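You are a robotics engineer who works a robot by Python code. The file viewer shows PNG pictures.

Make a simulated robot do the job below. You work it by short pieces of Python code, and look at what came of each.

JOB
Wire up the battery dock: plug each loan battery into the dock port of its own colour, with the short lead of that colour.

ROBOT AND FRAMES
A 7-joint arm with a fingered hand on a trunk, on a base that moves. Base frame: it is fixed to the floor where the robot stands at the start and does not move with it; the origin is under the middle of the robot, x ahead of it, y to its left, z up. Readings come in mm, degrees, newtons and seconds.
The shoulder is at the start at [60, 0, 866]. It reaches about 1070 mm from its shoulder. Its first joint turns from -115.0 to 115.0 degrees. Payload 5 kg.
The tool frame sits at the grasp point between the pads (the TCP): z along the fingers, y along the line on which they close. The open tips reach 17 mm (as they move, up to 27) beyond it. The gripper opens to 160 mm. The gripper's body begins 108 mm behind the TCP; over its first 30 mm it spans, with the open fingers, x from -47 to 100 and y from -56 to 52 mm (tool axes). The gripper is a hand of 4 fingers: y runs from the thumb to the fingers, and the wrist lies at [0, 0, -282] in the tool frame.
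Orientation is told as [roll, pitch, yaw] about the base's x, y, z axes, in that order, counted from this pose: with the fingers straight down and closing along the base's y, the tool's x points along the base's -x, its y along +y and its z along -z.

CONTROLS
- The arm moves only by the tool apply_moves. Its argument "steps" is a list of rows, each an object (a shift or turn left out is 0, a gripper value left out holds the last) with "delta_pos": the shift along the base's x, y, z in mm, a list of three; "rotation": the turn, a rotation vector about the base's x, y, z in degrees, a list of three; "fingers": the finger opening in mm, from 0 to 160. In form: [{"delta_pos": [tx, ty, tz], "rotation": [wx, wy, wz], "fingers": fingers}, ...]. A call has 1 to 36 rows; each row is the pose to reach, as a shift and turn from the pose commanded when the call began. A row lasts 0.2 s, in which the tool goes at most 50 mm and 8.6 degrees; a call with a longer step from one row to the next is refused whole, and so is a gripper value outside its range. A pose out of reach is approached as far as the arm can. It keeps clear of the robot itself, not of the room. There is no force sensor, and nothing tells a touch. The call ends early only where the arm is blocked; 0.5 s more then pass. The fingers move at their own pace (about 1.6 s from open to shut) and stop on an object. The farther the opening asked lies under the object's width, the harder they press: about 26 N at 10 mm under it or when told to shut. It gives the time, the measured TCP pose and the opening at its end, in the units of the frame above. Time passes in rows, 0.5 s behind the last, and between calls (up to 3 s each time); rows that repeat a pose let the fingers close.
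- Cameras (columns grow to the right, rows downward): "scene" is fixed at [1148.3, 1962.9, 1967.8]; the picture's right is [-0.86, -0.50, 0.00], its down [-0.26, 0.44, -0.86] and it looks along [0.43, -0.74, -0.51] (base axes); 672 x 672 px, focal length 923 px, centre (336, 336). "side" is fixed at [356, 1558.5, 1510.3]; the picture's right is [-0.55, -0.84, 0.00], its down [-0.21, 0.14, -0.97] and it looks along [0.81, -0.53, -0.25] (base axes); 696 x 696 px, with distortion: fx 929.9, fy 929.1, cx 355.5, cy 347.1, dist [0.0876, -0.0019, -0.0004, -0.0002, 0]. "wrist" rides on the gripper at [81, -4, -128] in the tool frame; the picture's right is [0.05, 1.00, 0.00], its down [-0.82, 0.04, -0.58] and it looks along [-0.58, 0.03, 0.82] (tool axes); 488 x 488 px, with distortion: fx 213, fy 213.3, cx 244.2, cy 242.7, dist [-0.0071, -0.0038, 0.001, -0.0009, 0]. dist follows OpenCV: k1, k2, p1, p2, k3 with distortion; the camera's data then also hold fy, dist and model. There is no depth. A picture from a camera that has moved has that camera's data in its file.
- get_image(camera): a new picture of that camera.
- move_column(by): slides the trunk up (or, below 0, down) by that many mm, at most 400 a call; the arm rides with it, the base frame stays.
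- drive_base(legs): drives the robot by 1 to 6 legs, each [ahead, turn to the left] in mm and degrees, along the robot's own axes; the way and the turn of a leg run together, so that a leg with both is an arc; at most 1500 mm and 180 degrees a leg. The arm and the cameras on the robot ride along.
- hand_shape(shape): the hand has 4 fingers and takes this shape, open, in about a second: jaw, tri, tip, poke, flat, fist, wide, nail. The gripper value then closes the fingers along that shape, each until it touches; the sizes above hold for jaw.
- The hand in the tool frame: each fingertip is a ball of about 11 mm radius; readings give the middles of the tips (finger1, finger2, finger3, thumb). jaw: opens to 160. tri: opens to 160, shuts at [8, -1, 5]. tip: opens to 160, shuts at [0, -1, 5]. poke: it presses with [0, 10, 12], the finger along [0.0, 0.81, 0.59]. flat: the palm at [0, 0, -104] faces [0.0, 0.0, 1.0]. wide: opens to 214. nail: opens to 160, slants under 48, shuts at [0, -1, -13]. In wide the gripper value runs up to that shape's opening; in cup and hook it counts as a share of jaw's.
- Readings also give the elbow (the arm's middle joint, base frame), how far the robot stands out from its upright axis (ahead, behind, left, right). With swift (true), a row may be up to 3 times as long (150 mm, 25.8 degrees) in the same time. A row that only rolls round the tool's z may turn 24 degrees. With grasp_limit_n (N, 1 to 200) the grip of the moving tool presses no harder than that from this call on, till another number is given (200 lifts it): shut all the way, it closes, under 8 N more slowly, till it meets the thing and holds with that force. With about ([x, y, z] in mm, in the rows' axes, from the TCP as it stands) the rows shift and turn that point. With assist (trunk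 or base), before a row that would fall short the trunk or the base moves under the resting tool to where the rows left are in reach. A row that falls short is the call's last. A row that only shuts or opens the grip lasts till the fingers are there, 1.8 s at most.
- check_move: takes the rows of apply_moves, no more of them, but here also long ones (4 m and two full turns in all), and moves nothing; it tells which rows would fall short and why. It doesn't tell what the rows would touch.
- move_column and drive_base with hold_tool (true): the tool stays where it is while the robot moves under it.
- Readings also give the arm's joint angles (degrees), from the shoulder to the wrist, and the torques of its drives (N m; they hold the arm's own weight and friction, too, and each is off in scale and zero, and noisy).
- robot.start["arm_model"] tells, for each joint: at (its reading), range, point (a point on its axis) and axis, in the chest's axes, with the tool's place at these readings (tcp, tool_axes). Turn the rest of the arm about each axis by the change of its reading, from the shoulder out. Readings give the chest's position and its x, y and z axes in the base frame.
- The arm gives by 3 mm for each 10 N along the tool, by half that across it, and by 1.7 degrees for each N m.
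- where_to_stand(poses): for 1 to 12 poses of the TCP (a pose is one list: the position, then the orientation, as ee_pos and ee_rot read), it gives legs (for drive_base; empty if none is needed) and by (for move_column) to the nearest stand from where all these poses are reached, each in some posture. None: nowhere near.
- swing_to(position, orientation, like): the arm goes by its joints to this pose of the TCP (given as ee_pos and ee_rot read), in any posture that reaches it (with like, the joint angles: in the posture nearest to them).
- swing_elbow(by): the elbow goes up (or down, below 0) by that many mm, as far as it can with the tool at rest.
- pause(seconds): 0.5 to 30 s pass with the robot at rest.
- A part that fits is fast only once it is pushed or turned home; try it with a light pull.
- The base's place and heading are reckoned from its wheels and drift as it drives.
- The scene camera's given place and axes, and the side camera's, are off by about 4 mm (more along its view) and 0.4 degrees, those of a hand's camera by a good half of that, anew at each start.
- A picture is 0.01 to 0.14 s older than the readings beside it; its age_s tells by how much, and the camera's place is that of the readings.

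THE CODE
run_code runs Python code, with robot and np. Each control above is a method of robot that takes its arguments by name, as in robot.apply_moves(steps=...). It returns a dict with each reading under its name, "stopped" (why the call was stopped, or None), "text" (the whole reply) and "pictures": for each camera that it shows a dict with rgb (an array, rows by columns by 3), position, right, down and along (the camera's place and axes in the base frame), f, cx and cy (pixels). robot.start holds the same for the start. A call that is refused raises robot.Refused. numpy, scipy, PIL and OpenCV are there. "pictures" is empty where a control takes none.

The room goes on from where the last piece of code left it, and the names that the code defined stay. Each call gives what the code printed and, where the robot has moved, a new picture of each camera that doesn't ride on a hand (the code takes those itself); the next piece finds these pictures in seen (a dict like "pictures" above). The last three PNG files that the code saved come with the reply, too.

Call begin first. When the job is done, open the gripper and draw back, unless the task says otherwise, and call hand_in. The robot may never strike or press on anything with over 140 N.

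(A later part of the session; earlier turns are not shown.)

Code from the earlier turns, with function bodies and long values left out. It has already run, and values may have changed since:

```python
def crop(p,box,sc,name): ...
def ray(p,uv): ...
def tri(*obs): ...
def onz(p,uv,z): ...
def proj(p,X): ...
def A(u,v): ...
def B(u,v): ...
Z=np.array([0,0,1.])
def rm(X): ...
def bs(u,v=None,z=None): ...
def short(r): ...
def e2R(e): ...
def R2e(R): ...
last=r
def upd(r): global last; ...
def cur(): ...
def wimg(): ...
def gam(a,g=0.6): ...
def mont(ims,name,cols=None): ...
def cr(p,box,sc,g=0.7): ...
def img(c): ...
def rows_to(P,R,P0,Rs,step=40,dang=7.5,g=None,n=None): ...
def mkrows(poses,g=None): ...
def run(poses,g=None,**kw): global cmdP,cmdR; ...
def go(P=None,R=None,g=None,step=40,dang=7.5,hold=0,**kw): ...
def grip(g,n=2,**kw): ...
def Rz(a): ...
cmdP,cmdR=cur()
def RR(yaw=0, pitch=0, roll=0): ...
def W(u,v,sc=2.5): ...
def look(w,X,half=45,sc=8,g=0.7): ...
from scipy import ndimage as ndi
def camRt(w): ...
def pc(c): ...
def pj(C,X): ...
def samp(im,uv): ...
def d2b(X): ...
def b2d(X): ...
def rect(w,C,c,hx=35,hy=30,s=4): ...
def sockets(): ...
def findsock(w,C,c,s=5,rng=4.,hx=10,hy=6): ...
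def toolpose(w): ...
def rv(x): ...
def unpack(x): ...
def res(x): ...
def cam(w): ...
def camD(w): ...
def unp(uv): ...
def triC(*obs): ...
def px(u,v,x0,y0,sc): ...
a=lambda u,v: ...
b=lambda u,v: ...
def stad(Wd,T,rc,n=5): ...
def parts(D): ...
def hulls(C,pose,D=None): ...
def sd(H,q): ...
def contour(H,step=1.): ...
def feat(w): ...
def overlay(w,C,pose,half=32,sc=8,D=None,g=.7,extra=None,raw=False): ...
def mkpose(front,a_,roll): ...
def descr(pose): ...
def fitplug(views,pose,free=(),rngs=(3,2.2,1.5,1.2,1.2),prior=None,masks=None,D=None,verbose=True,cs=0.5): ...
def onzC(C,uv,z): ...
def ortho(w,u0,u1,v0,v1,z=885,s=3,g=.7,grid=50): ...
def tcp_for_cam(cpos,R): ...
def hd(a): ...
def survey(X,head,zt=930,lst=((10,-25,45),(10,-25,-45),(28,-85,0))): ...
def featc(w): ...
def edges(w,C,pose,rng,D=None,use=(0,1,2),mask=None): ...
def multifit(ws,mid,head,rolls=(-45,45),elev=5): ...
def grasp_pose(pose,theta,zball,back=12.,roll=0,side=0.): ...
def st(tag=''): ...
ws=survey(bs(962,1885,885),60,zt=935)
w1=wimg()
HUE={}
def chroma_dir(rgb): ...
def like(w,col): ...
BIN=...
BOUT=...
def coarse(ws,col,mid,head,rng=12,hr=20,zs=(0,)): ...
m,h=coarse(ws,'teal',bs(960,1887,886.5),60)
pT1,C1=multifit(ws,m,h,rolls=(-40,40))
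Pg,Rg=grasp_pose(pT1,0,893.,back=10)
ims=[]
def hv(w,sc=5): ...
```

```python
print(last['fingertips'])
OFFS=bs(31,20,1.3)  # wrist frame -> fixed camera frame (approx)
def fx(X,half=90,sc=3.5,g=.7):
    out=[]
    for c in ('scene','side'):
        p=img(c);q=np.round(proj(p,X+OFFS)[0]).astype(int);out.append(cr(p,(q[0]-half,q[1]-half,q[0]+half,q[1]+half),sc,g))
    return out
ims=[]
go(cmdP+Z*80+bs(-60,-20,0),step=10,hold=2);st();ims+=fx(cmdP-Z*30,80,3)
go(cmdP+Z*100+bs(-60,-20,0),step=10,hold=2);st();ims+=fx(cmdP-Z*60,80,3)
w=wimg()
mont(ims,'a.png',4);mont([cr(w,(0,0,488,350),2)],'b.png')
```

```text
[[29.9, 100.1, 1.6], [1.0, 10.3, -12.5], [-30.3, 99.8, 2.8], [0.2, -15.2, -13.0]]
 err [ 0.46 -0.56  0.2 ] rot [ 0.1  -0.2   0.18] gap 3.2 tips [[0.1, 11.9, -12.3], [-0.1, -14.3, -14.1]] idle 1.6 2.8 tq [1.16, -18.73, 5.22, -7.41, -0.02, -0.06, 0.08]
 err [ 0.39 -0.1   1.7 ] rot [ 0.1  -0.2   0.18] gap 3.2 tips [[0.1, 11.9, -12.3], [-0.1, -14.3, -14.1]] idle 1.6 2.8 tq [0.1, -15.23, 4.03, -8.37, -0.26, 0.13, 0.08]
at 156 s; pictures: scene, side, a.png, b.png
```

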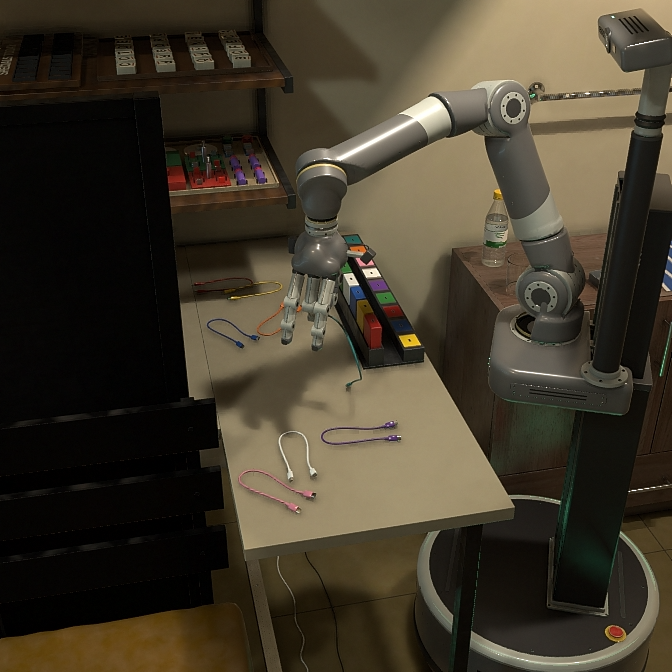

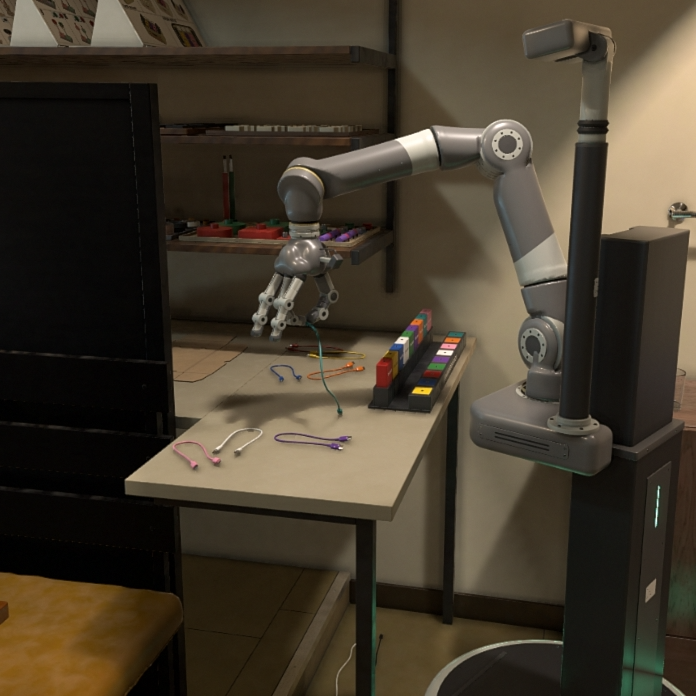

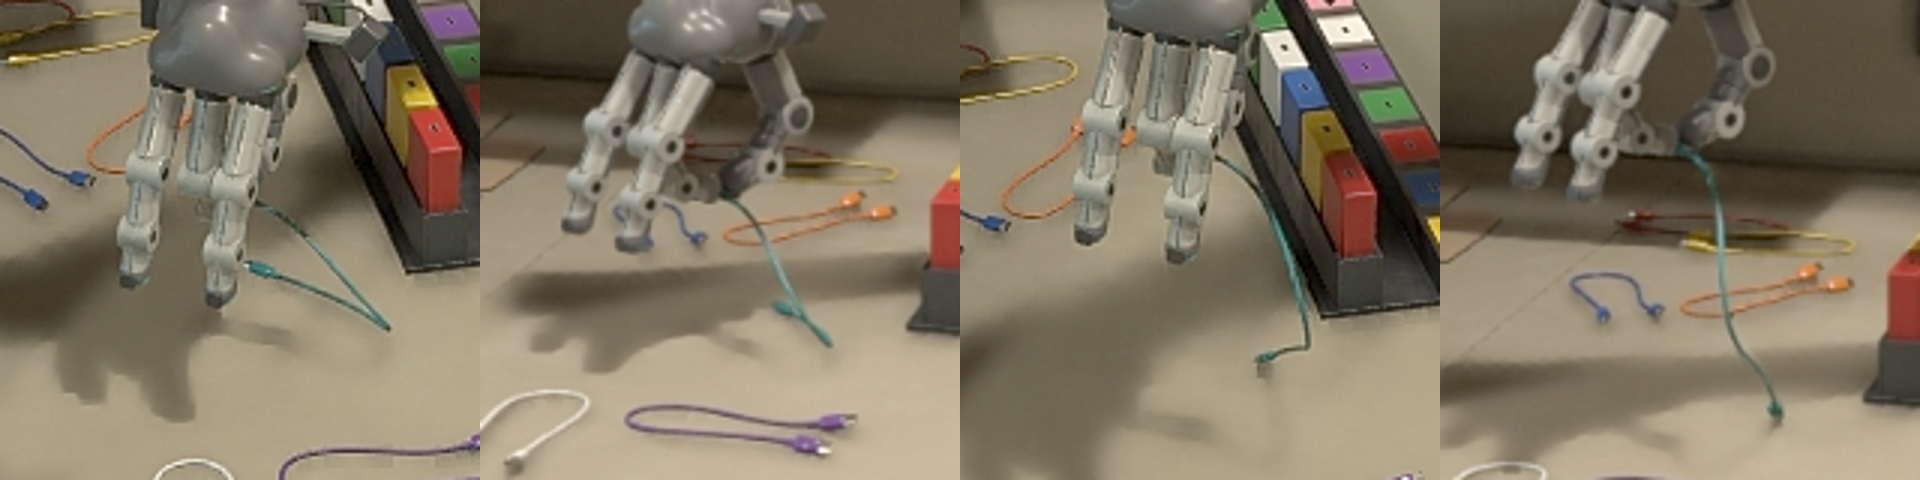

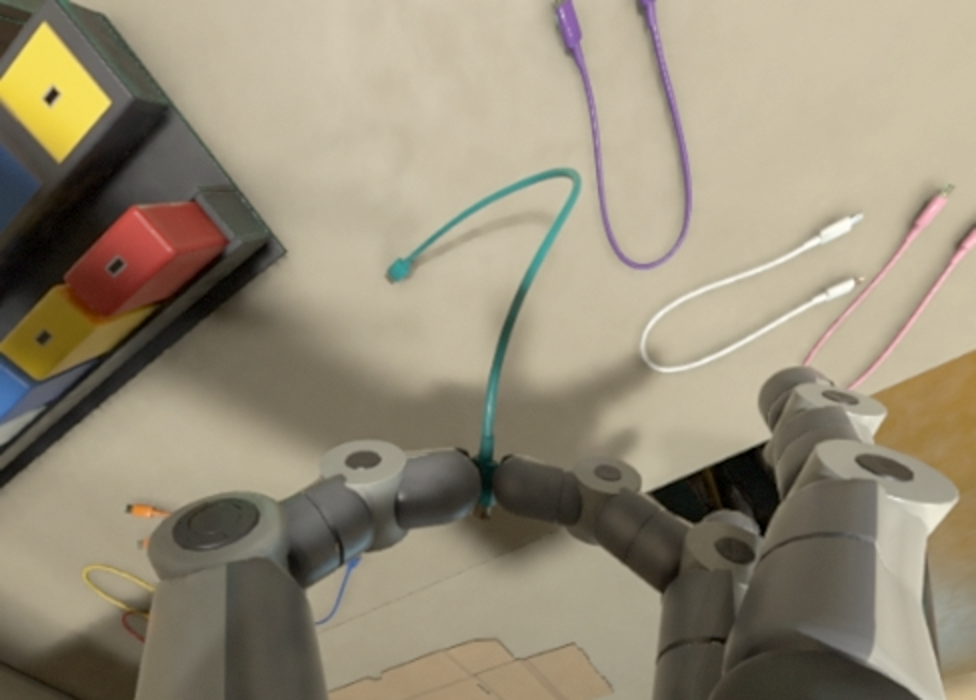

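```python
go(cmdP+Z*50,step=15)
go(bs(690,1680,1130),RR(-120,0),step=20,dang=5,hold=6);short(last)
ims=fx(cmdP-Z*110,110,2.2)
go(bs(700,1670,1020),step=10,hold=2);ims+=fx(cmdP-Z*60,110,2.2)
w=wimg()
mont(ims,'a.png',4);mont([cr(w,(0,0,488,350),1.6)],'b.png')
```

```text
{'stopped': None, 'clock': 162.0, 'ee_pos': [1701.7, 638.5, 1129.0], 'ee_rot': [-0.1, -0.1, -77.0], 'finger_gap': 2.9, 'joint angles': [7.0, -11.0, 56.0, 107.3, -19.1, 94.6, 23.0], 'robot x, y, heading': [1536.9, 239.5, 18.1], 'elbow': [1539.6, 280.9, 1448.7], 'chest position': [1540.4, 240.3, 1064.5]}
at 166 s; pictures: scene, side, a.png, b.png
```

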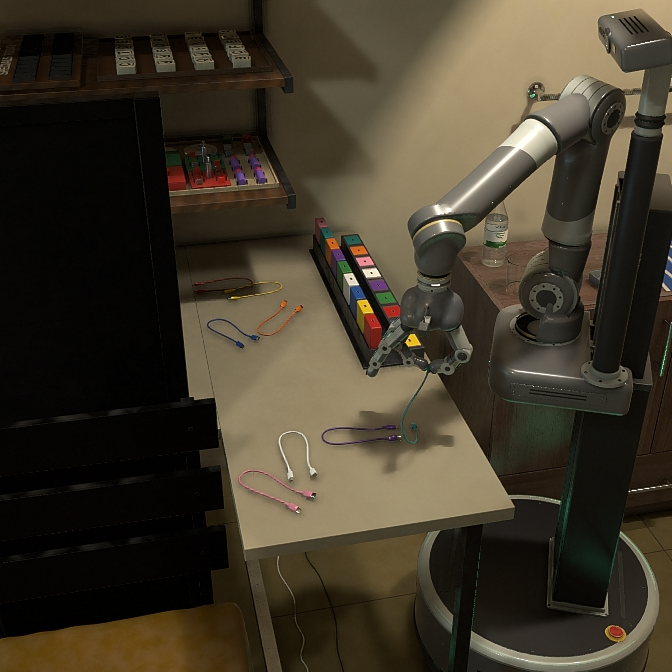

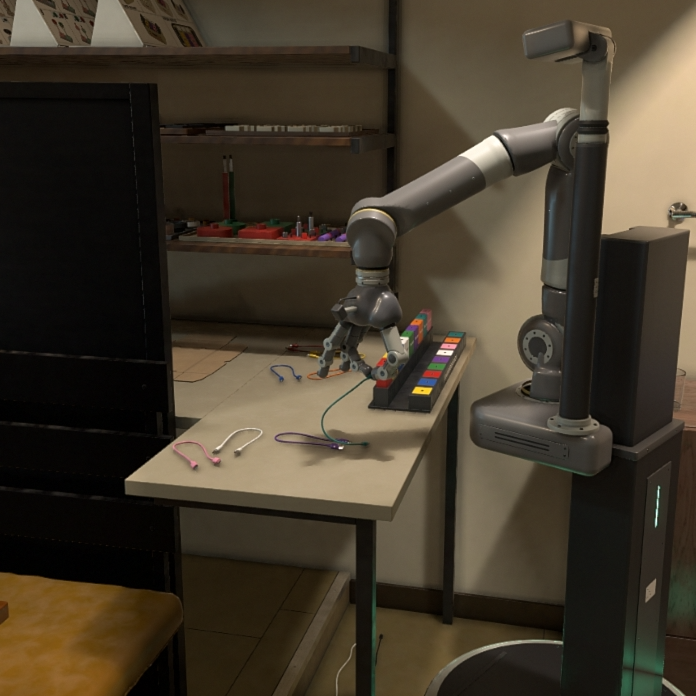

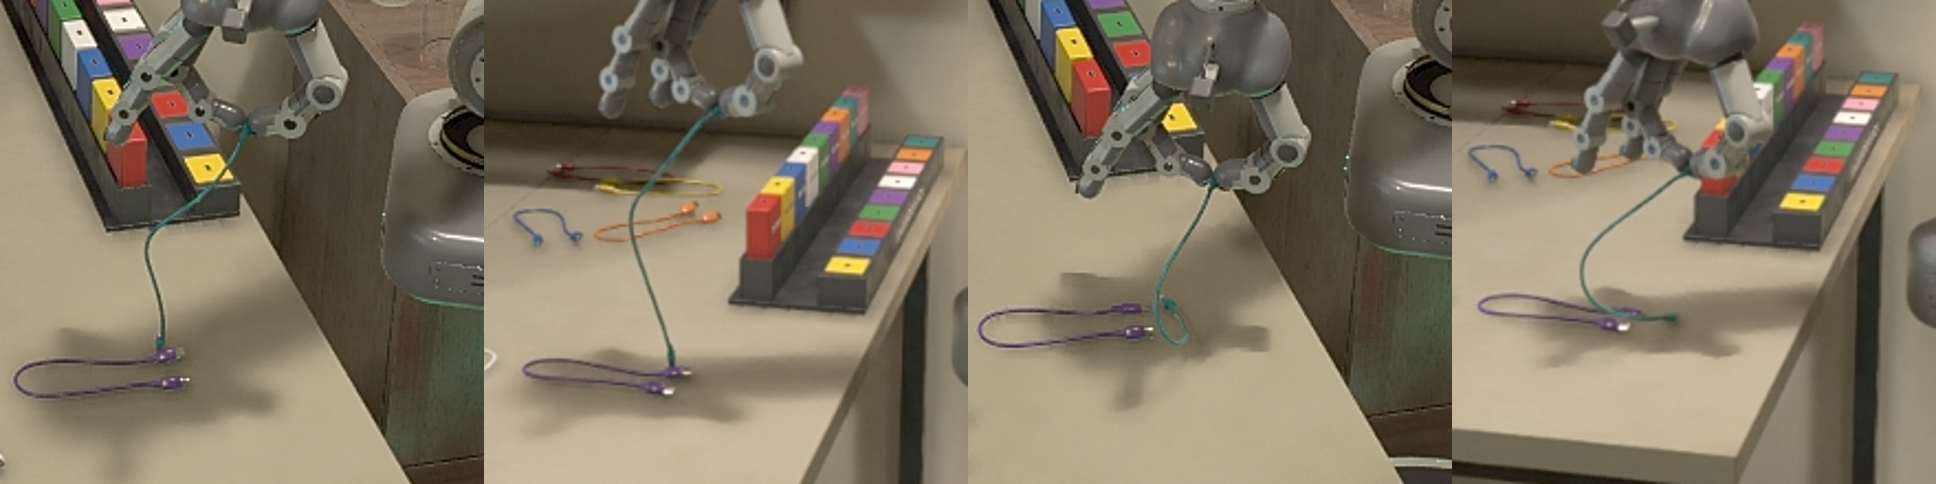

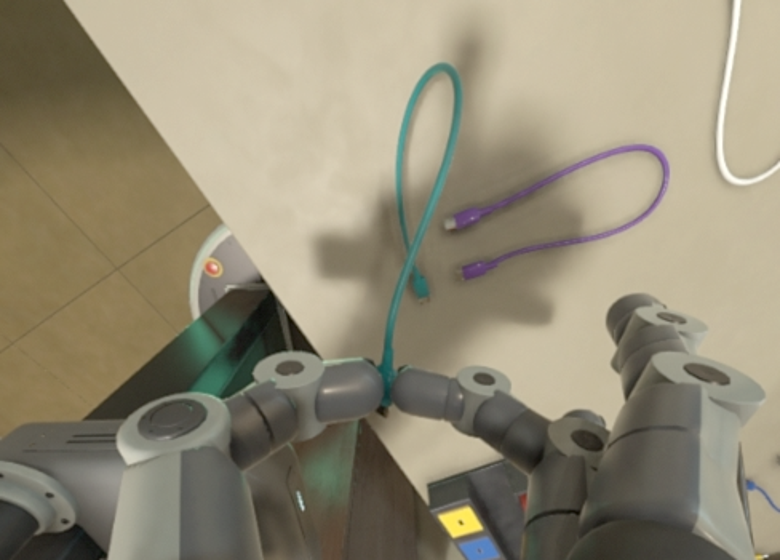

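```python
print('T2',rm(onzC(cam(w),(420/1.6,285/1.6),886)),'loop',rm(onzC(cam(w),(443/1.6,65/1.6),900)))
print('edge',[rm(onzC(cam(w),(a/1.6,b/1.6),882)) for a,b in [(65,0),(208,207),(300,340),(428,505)]])
go(bs(690,1675,1135),step=15)
go(bs(680,1605,1135),step=12,hold=8)
go(bs(690,1602,1040),step=10,hold=1)
go(bs(690,1625,970),step=10,hold=2)
w=wimg()
mont([cr(w,(0,0,488,350),1.6),ortho(w,520,780,1540,1760,s=2.5)],'b.png')
```

```text
T2 [ 715.67 1686.9   886.  ] loop [ 606.09 1748.32  900.  ]
edge [array([ 484.63, 1578.93,  882.  ]), array([ 599.17, 1576.2 ,  882.  ]), array([ 714.18, 1573.09,  882.  ]), array([ 978.56, 1581.85,  882.  ])]
at 180 s; pictures: scene, side, b.png
```

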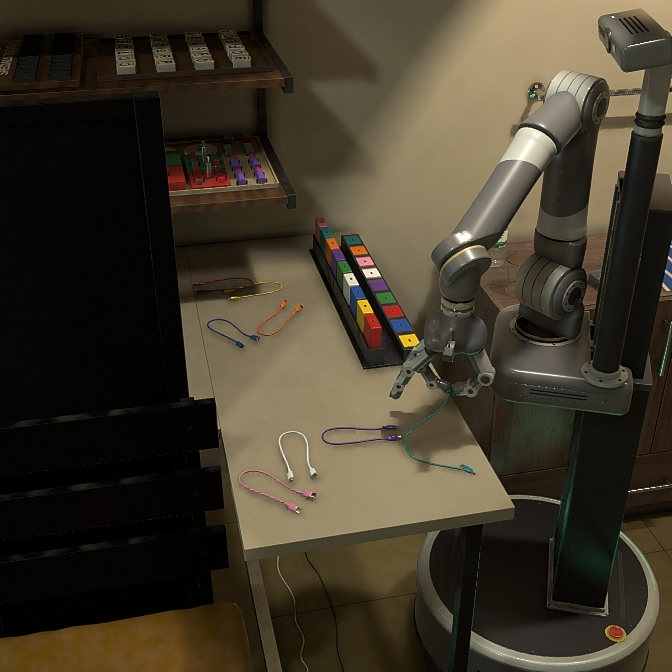

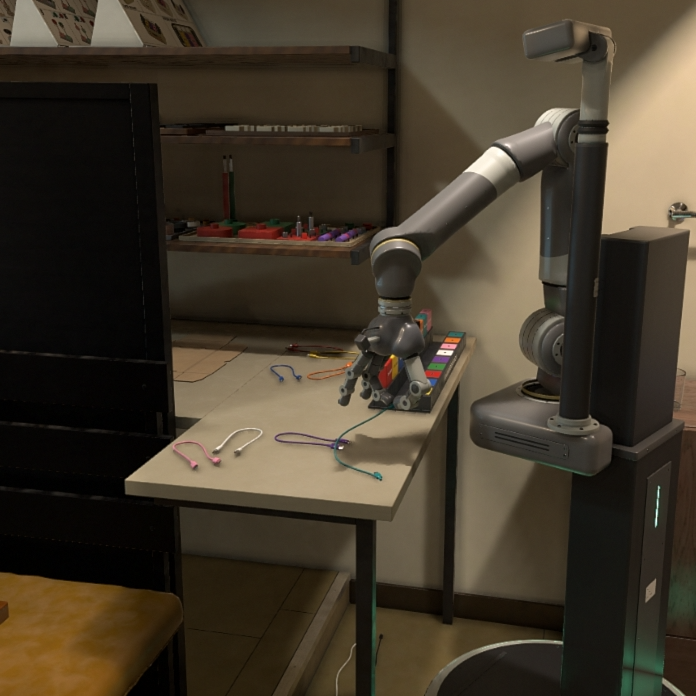

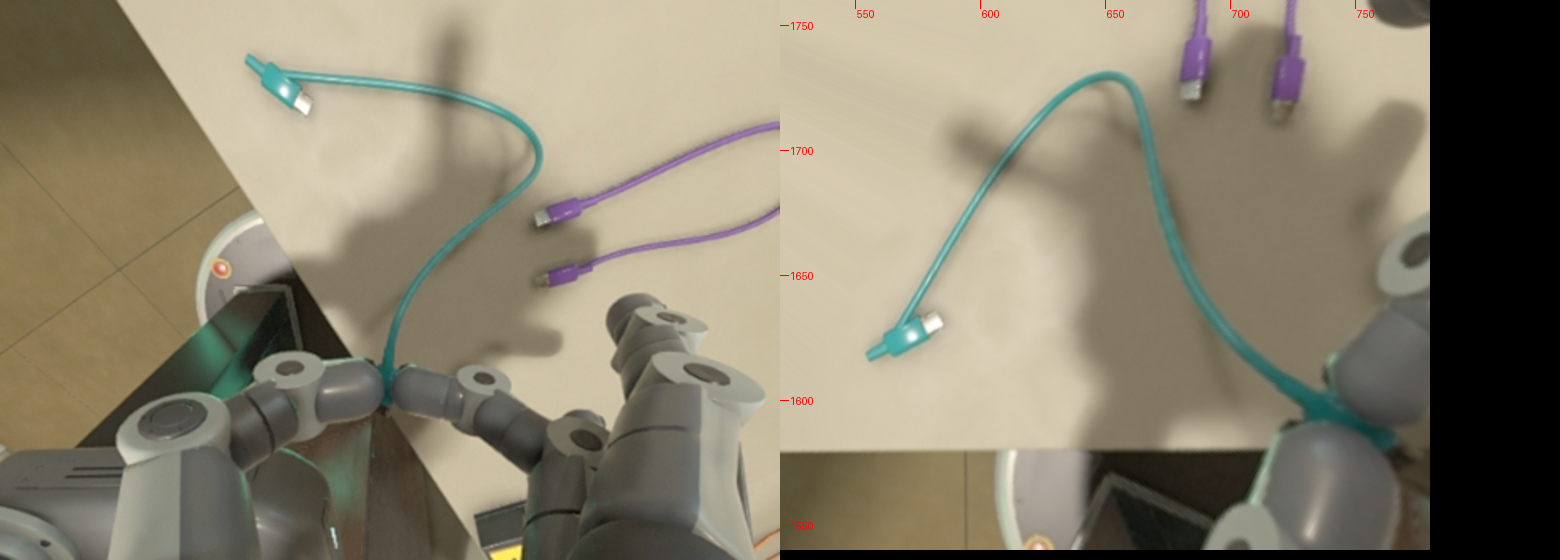

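```python
ims=[cr(w,(130,10,230,110),5)]
go(bs(660,1640,1060),step=10,hold=2);w2=wimg();ims.append(cr(w2,(100,0,400,300),5/3))
go(bs(650,1660,1140),step=10,hold=6);w2=wimg();ims.append(cr(w2,(150,50,350,250),2.5))
mont(ims,'b.png');mont(fx(cmdP-Z*140,90,3.5),'a.png')
```

```text
at 186 s; pictures: scene, side, b.png, a.png
```

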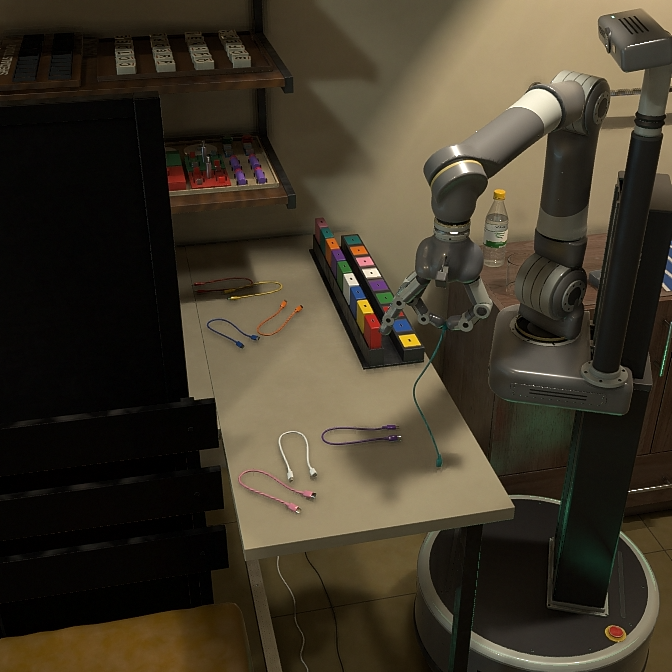

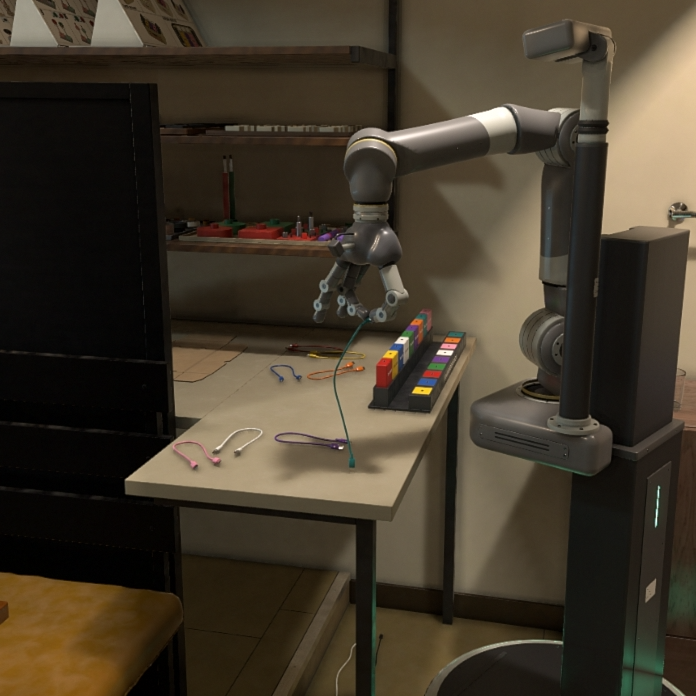

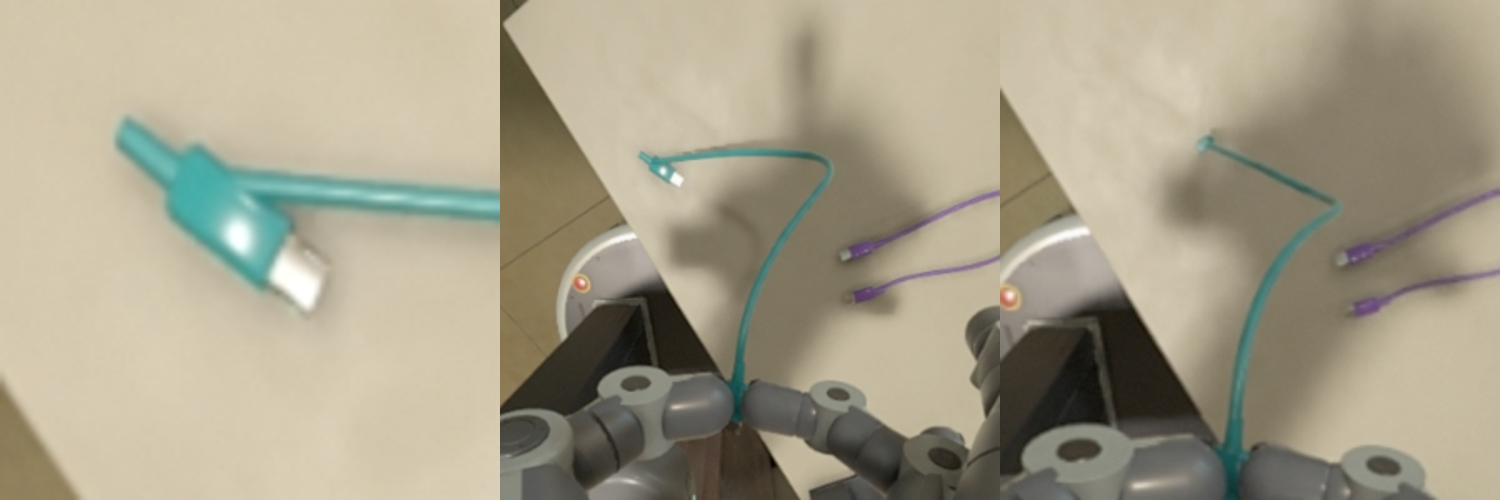

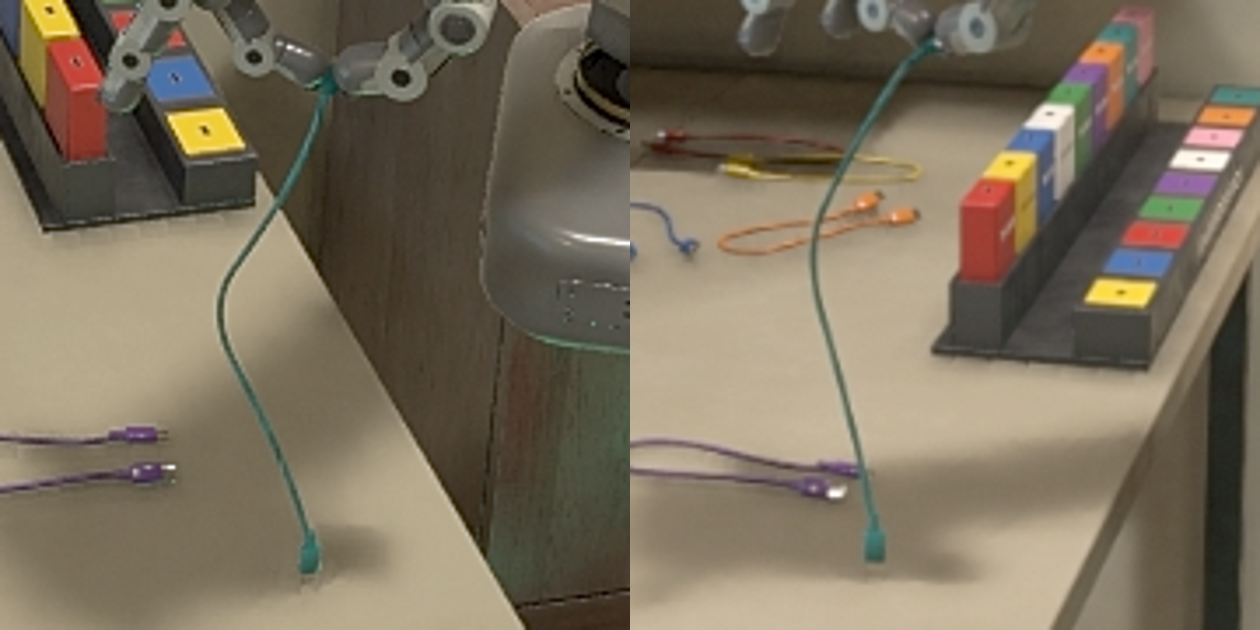

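```python
def trifx(a,b,pa=None,pb=None):
    X,e=tri((pa or seen['scene'],a),(pb or seen['side'],b));return rm(X-OFFS),e
print(trifx((439,460),(352,461)),rm(cmdP))
go(bs(690,1600,1150),step=10,hold=6)
go(bs(700,1590,1100),step=8,hold=1)
ims=fx(cmdP-Z*140,100,2.4)
go(bs(700,1610,1000),step=8,hold=2)
w=wimg();ims+=fx(cmdP-Z*80,100,2.4)
mont(ims,'a.png');mont([cr(w,(0,0,488,350),1.6)],'b.png')
```

```text
(array([ 580.67, 1680.61,  900.27]), [0.49396009769910565, 0.4939600976990623]) [ 650. 1660. 1140.]
at 195 s; pictures: scene, side, a.png, b.png
```

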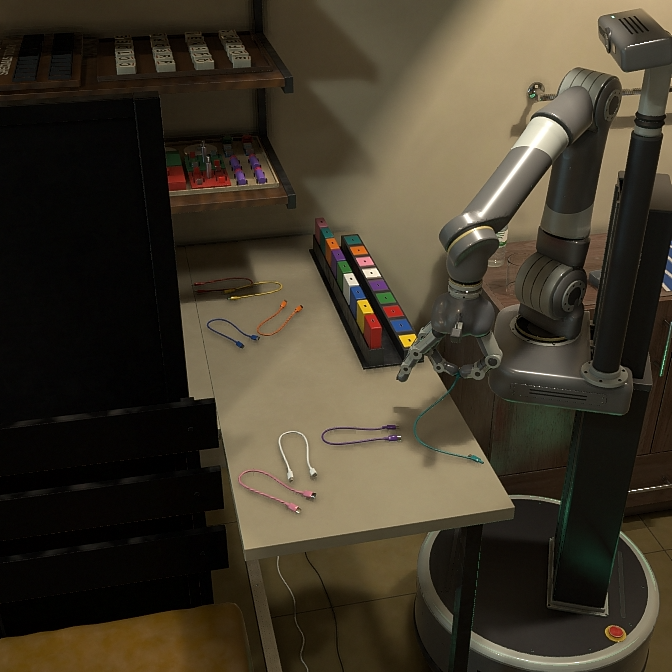

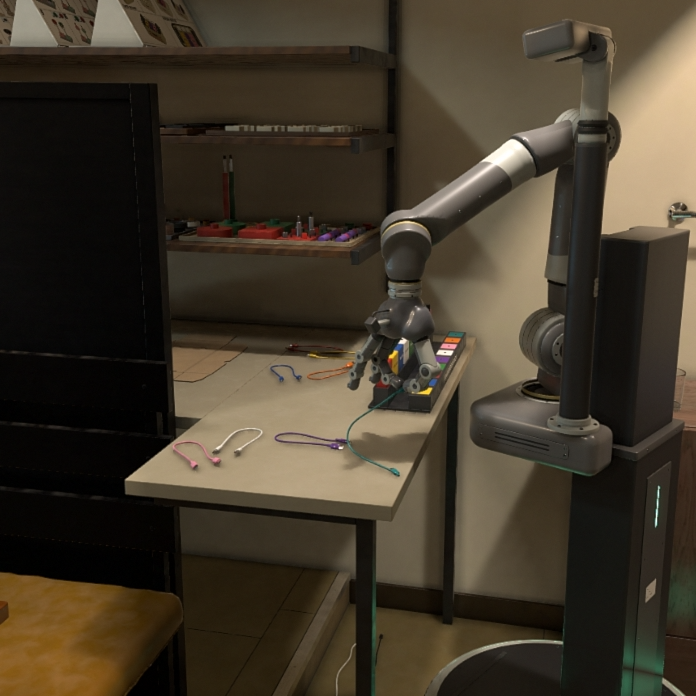

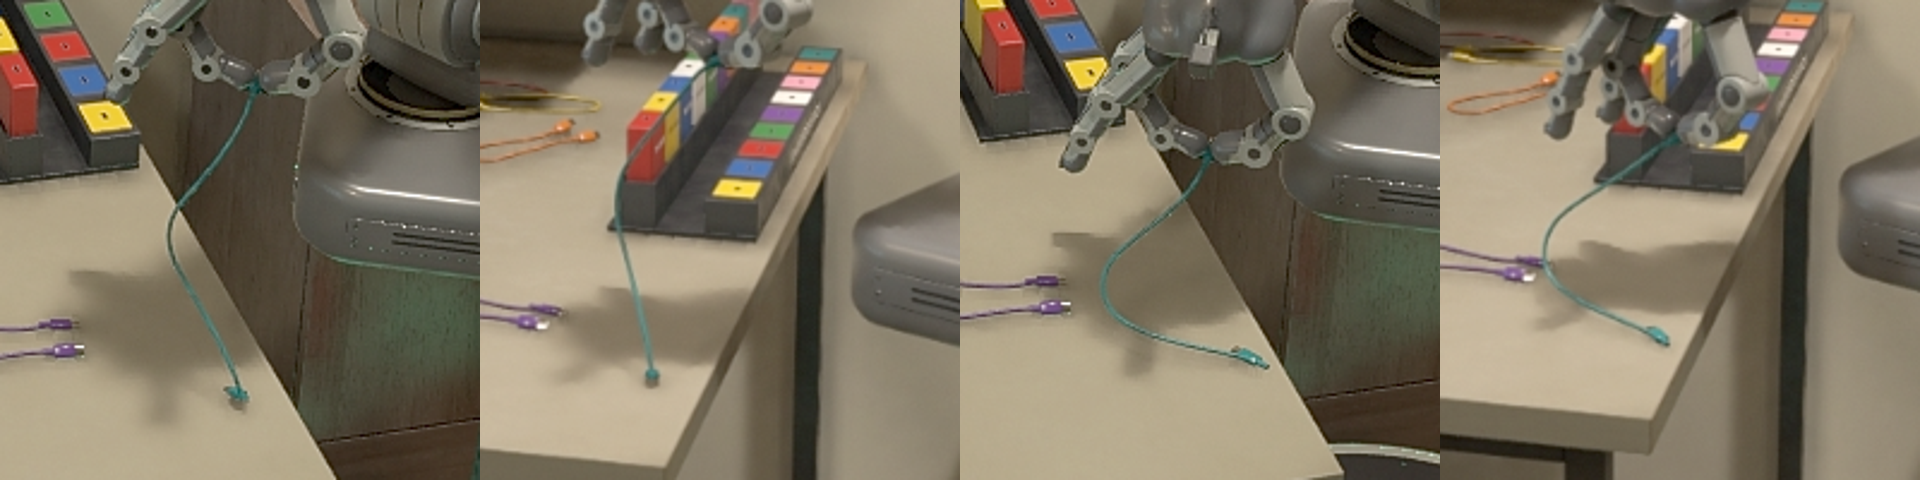

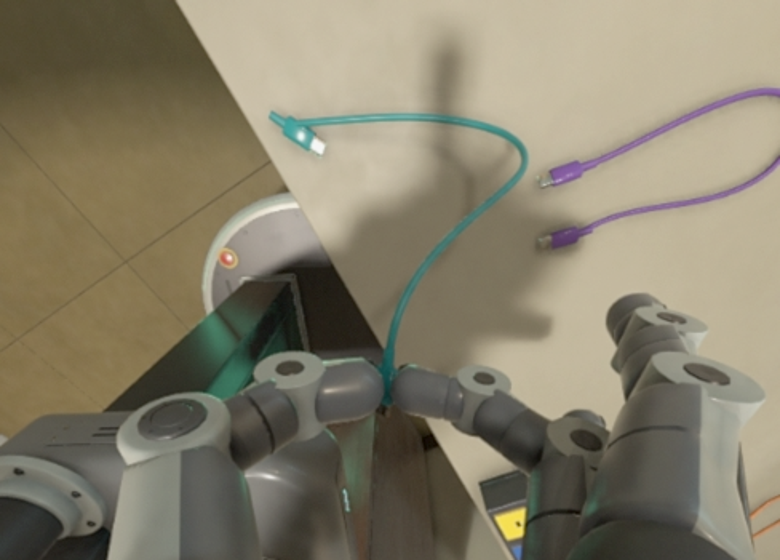

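```python
ims=[]
go(bs(690,1585,960),step=6,hold=2);w=wimg();ims.append(cr(w,(60,0,400,300),2))
go(bs(670,1590,925),step=6,hold=2);w=wimg();ims.append(cr(w,(60,0,400,300),2))
mont(ims,'b.png');mont(fx(bs(620,1600,890),70,4),'a.png')
```

```text
at 199 s; pictures: scene, side, b.png, a.png
```

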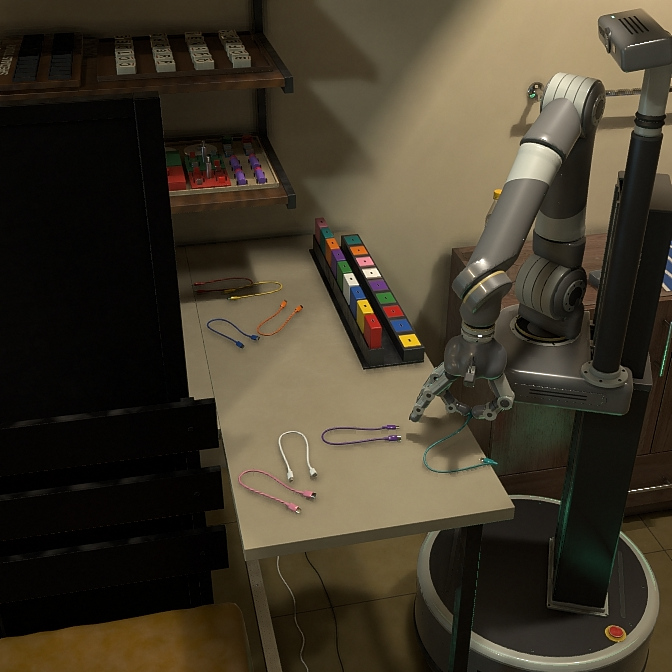

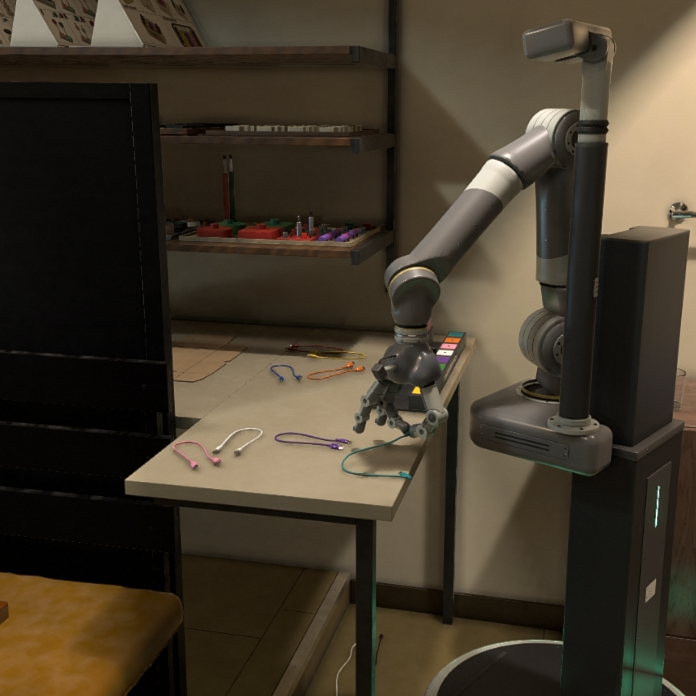

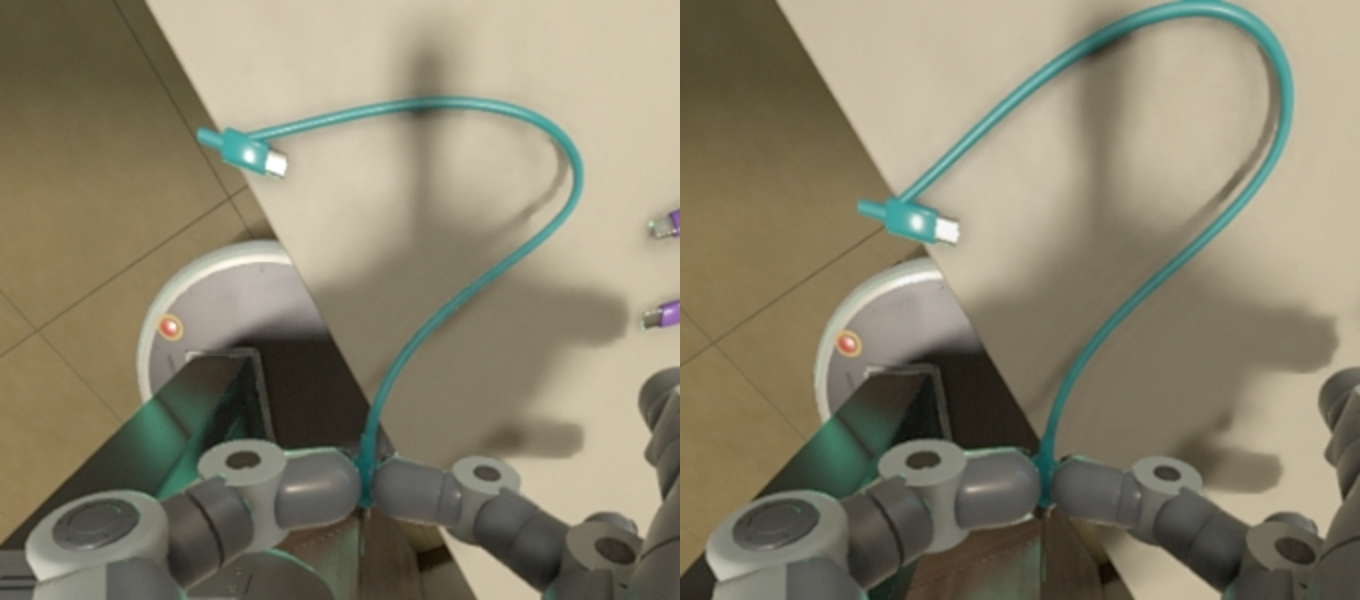

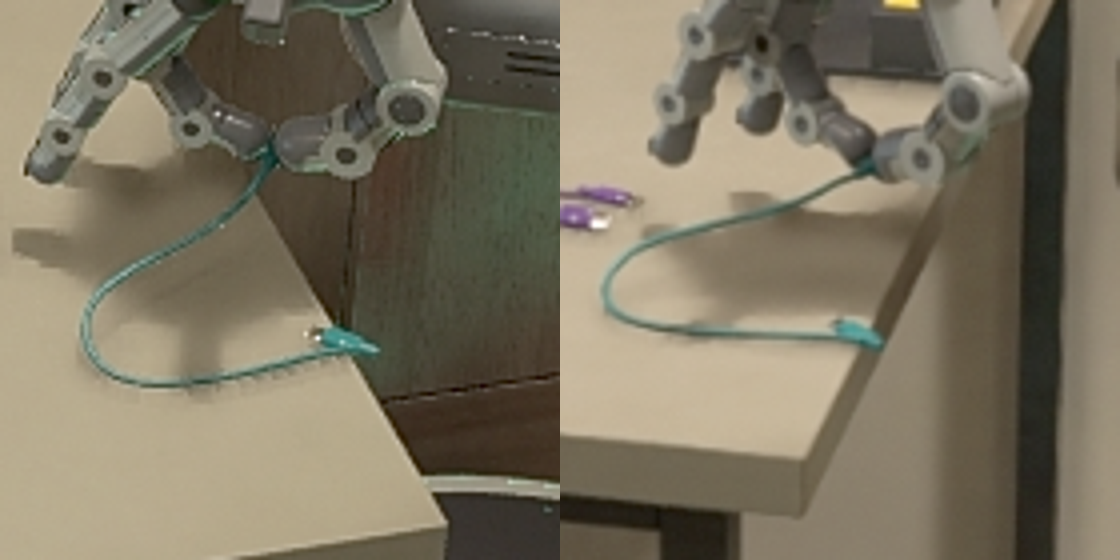

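```python
ims=[]
go(bs(665,1565,925),step=5,hold=3);w=wimg();ims.append(cr(w,(60,0,400,300),2))
mont(ims,'b.png');mont(fx(bs(620,1600,890),70,4),'a.png')
```

```text
at 202 s; pictures: scene, side, b.png, a.png
```

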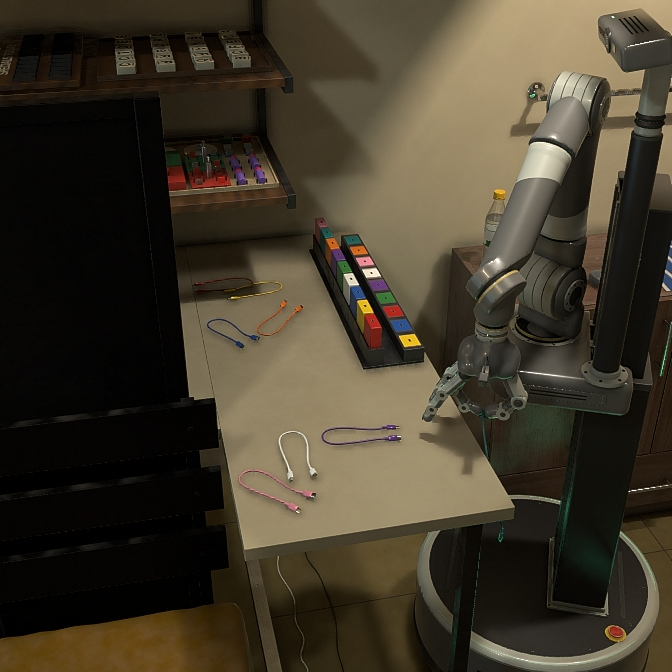

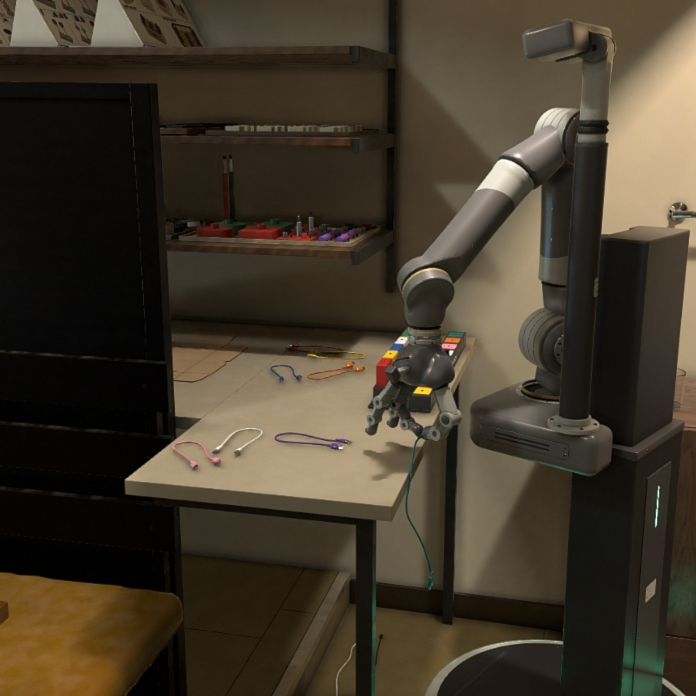

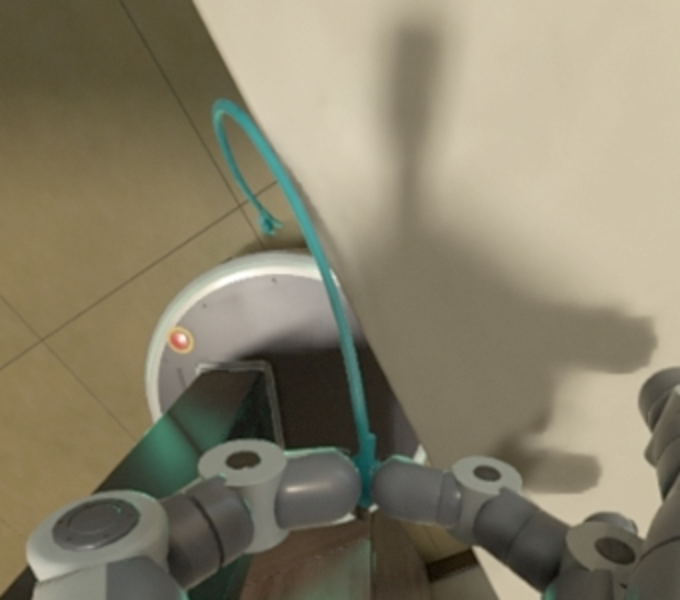

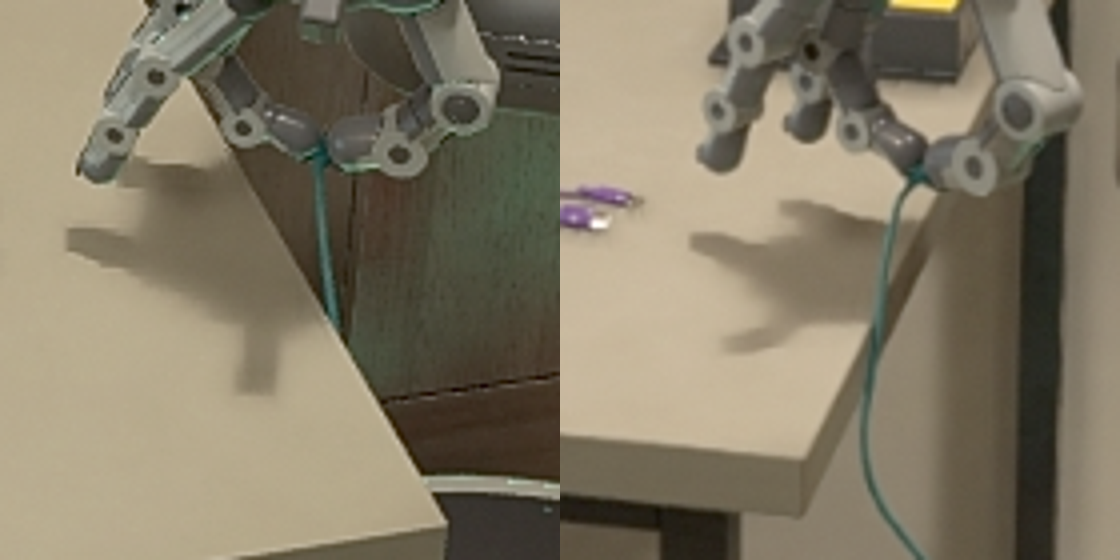

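```python
ims=[cr(seen['side'],(411,560,451,600),10),cr(seen['scene'],(481,515,521,555),10)]
go(bs(640,1520,925),step=10)
go(bs(620,1500,1200),step=20)
go(bs(600,1640,1200),step=15,hold=10)
ims+=fx(cmdP+bs(-60,20,-240),30,6.6)+fx(cmdP,20,10)
mont(ims,'a.png',2)
```

```text
at 214 s; pictures: scene, side, a.png
```

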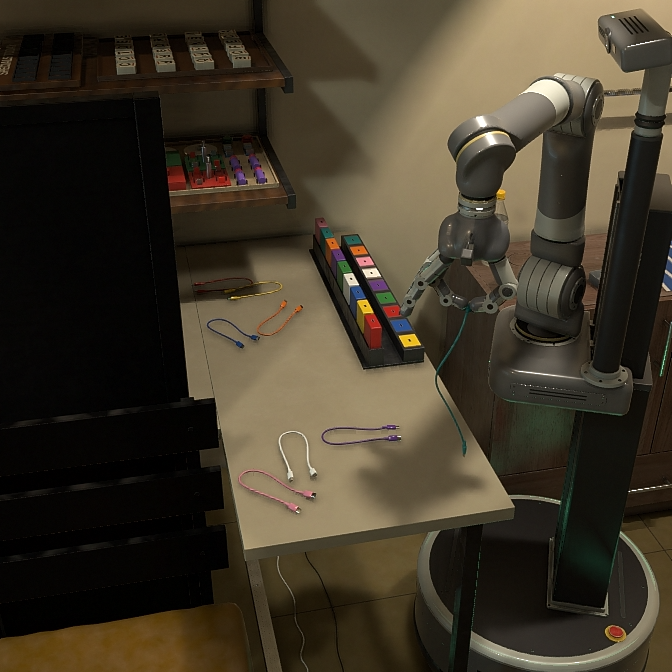

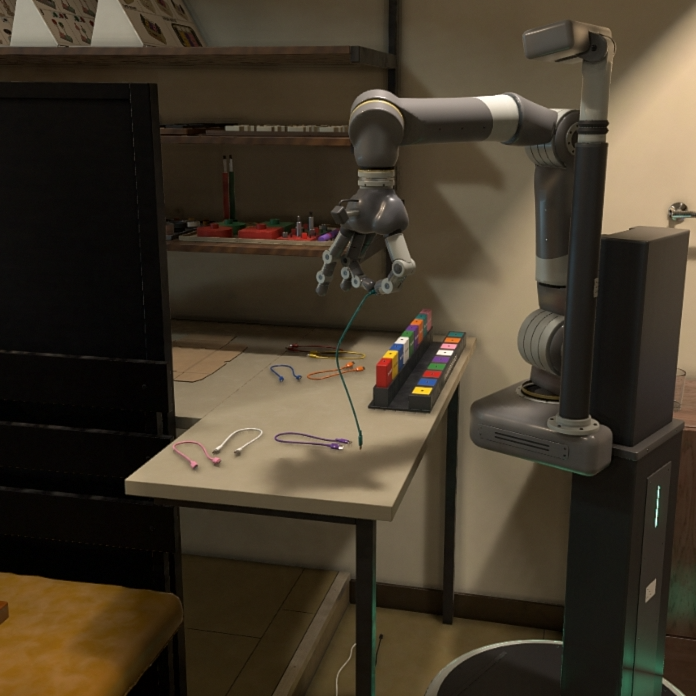

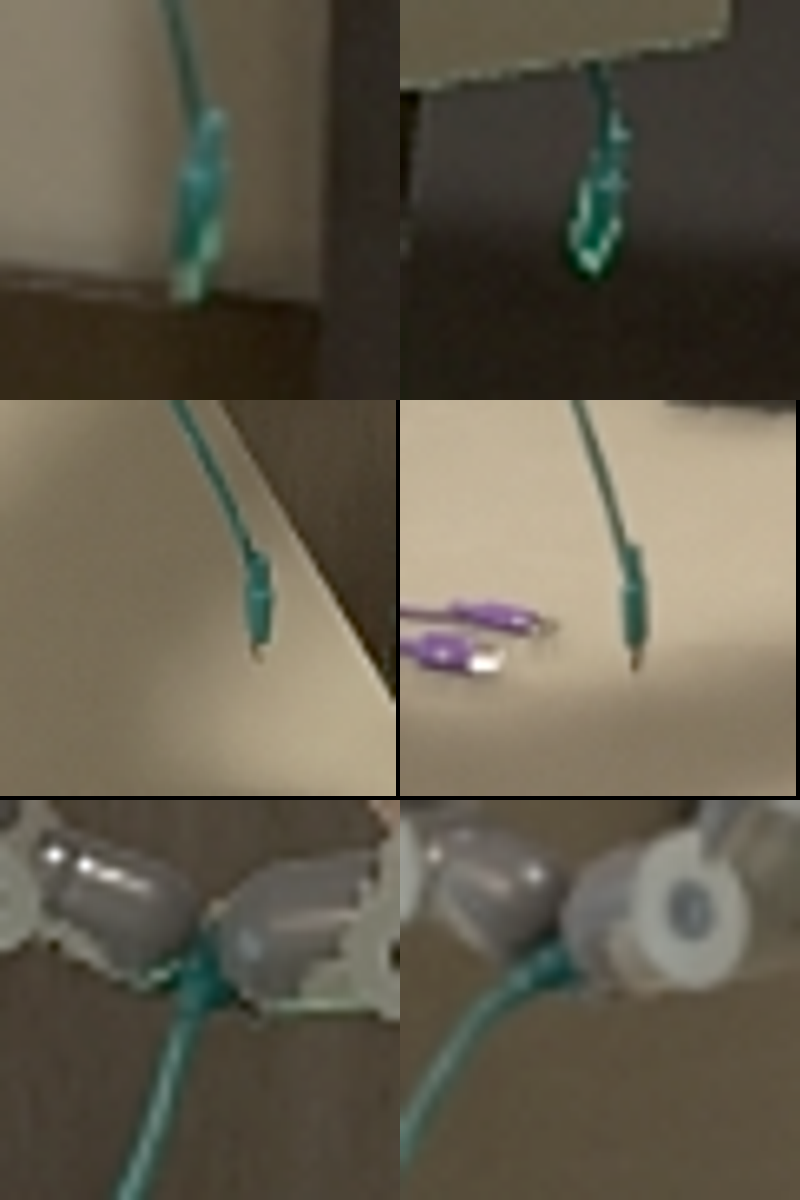

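```python
go(bs(800,1720,1270),RR(-60,0),step=20,dang=5)
go(bs(1026,1725,1270),RR(0,0),step=20,dang=5,hold=8)
ims=fx(bs(1030,1690,1060),70,3.4)
go(bs(1026,1722,1200),step=10,hold=3)
ims+=fx(bs(1030,1690,1030),70,3.4)
w=wimg()
mont(ims,'a.png');mont([cr(w,(60,0,428,300),2)],'b.png')
```

```text
at 224 s; pictures: scene, side, a.png, b.png
```

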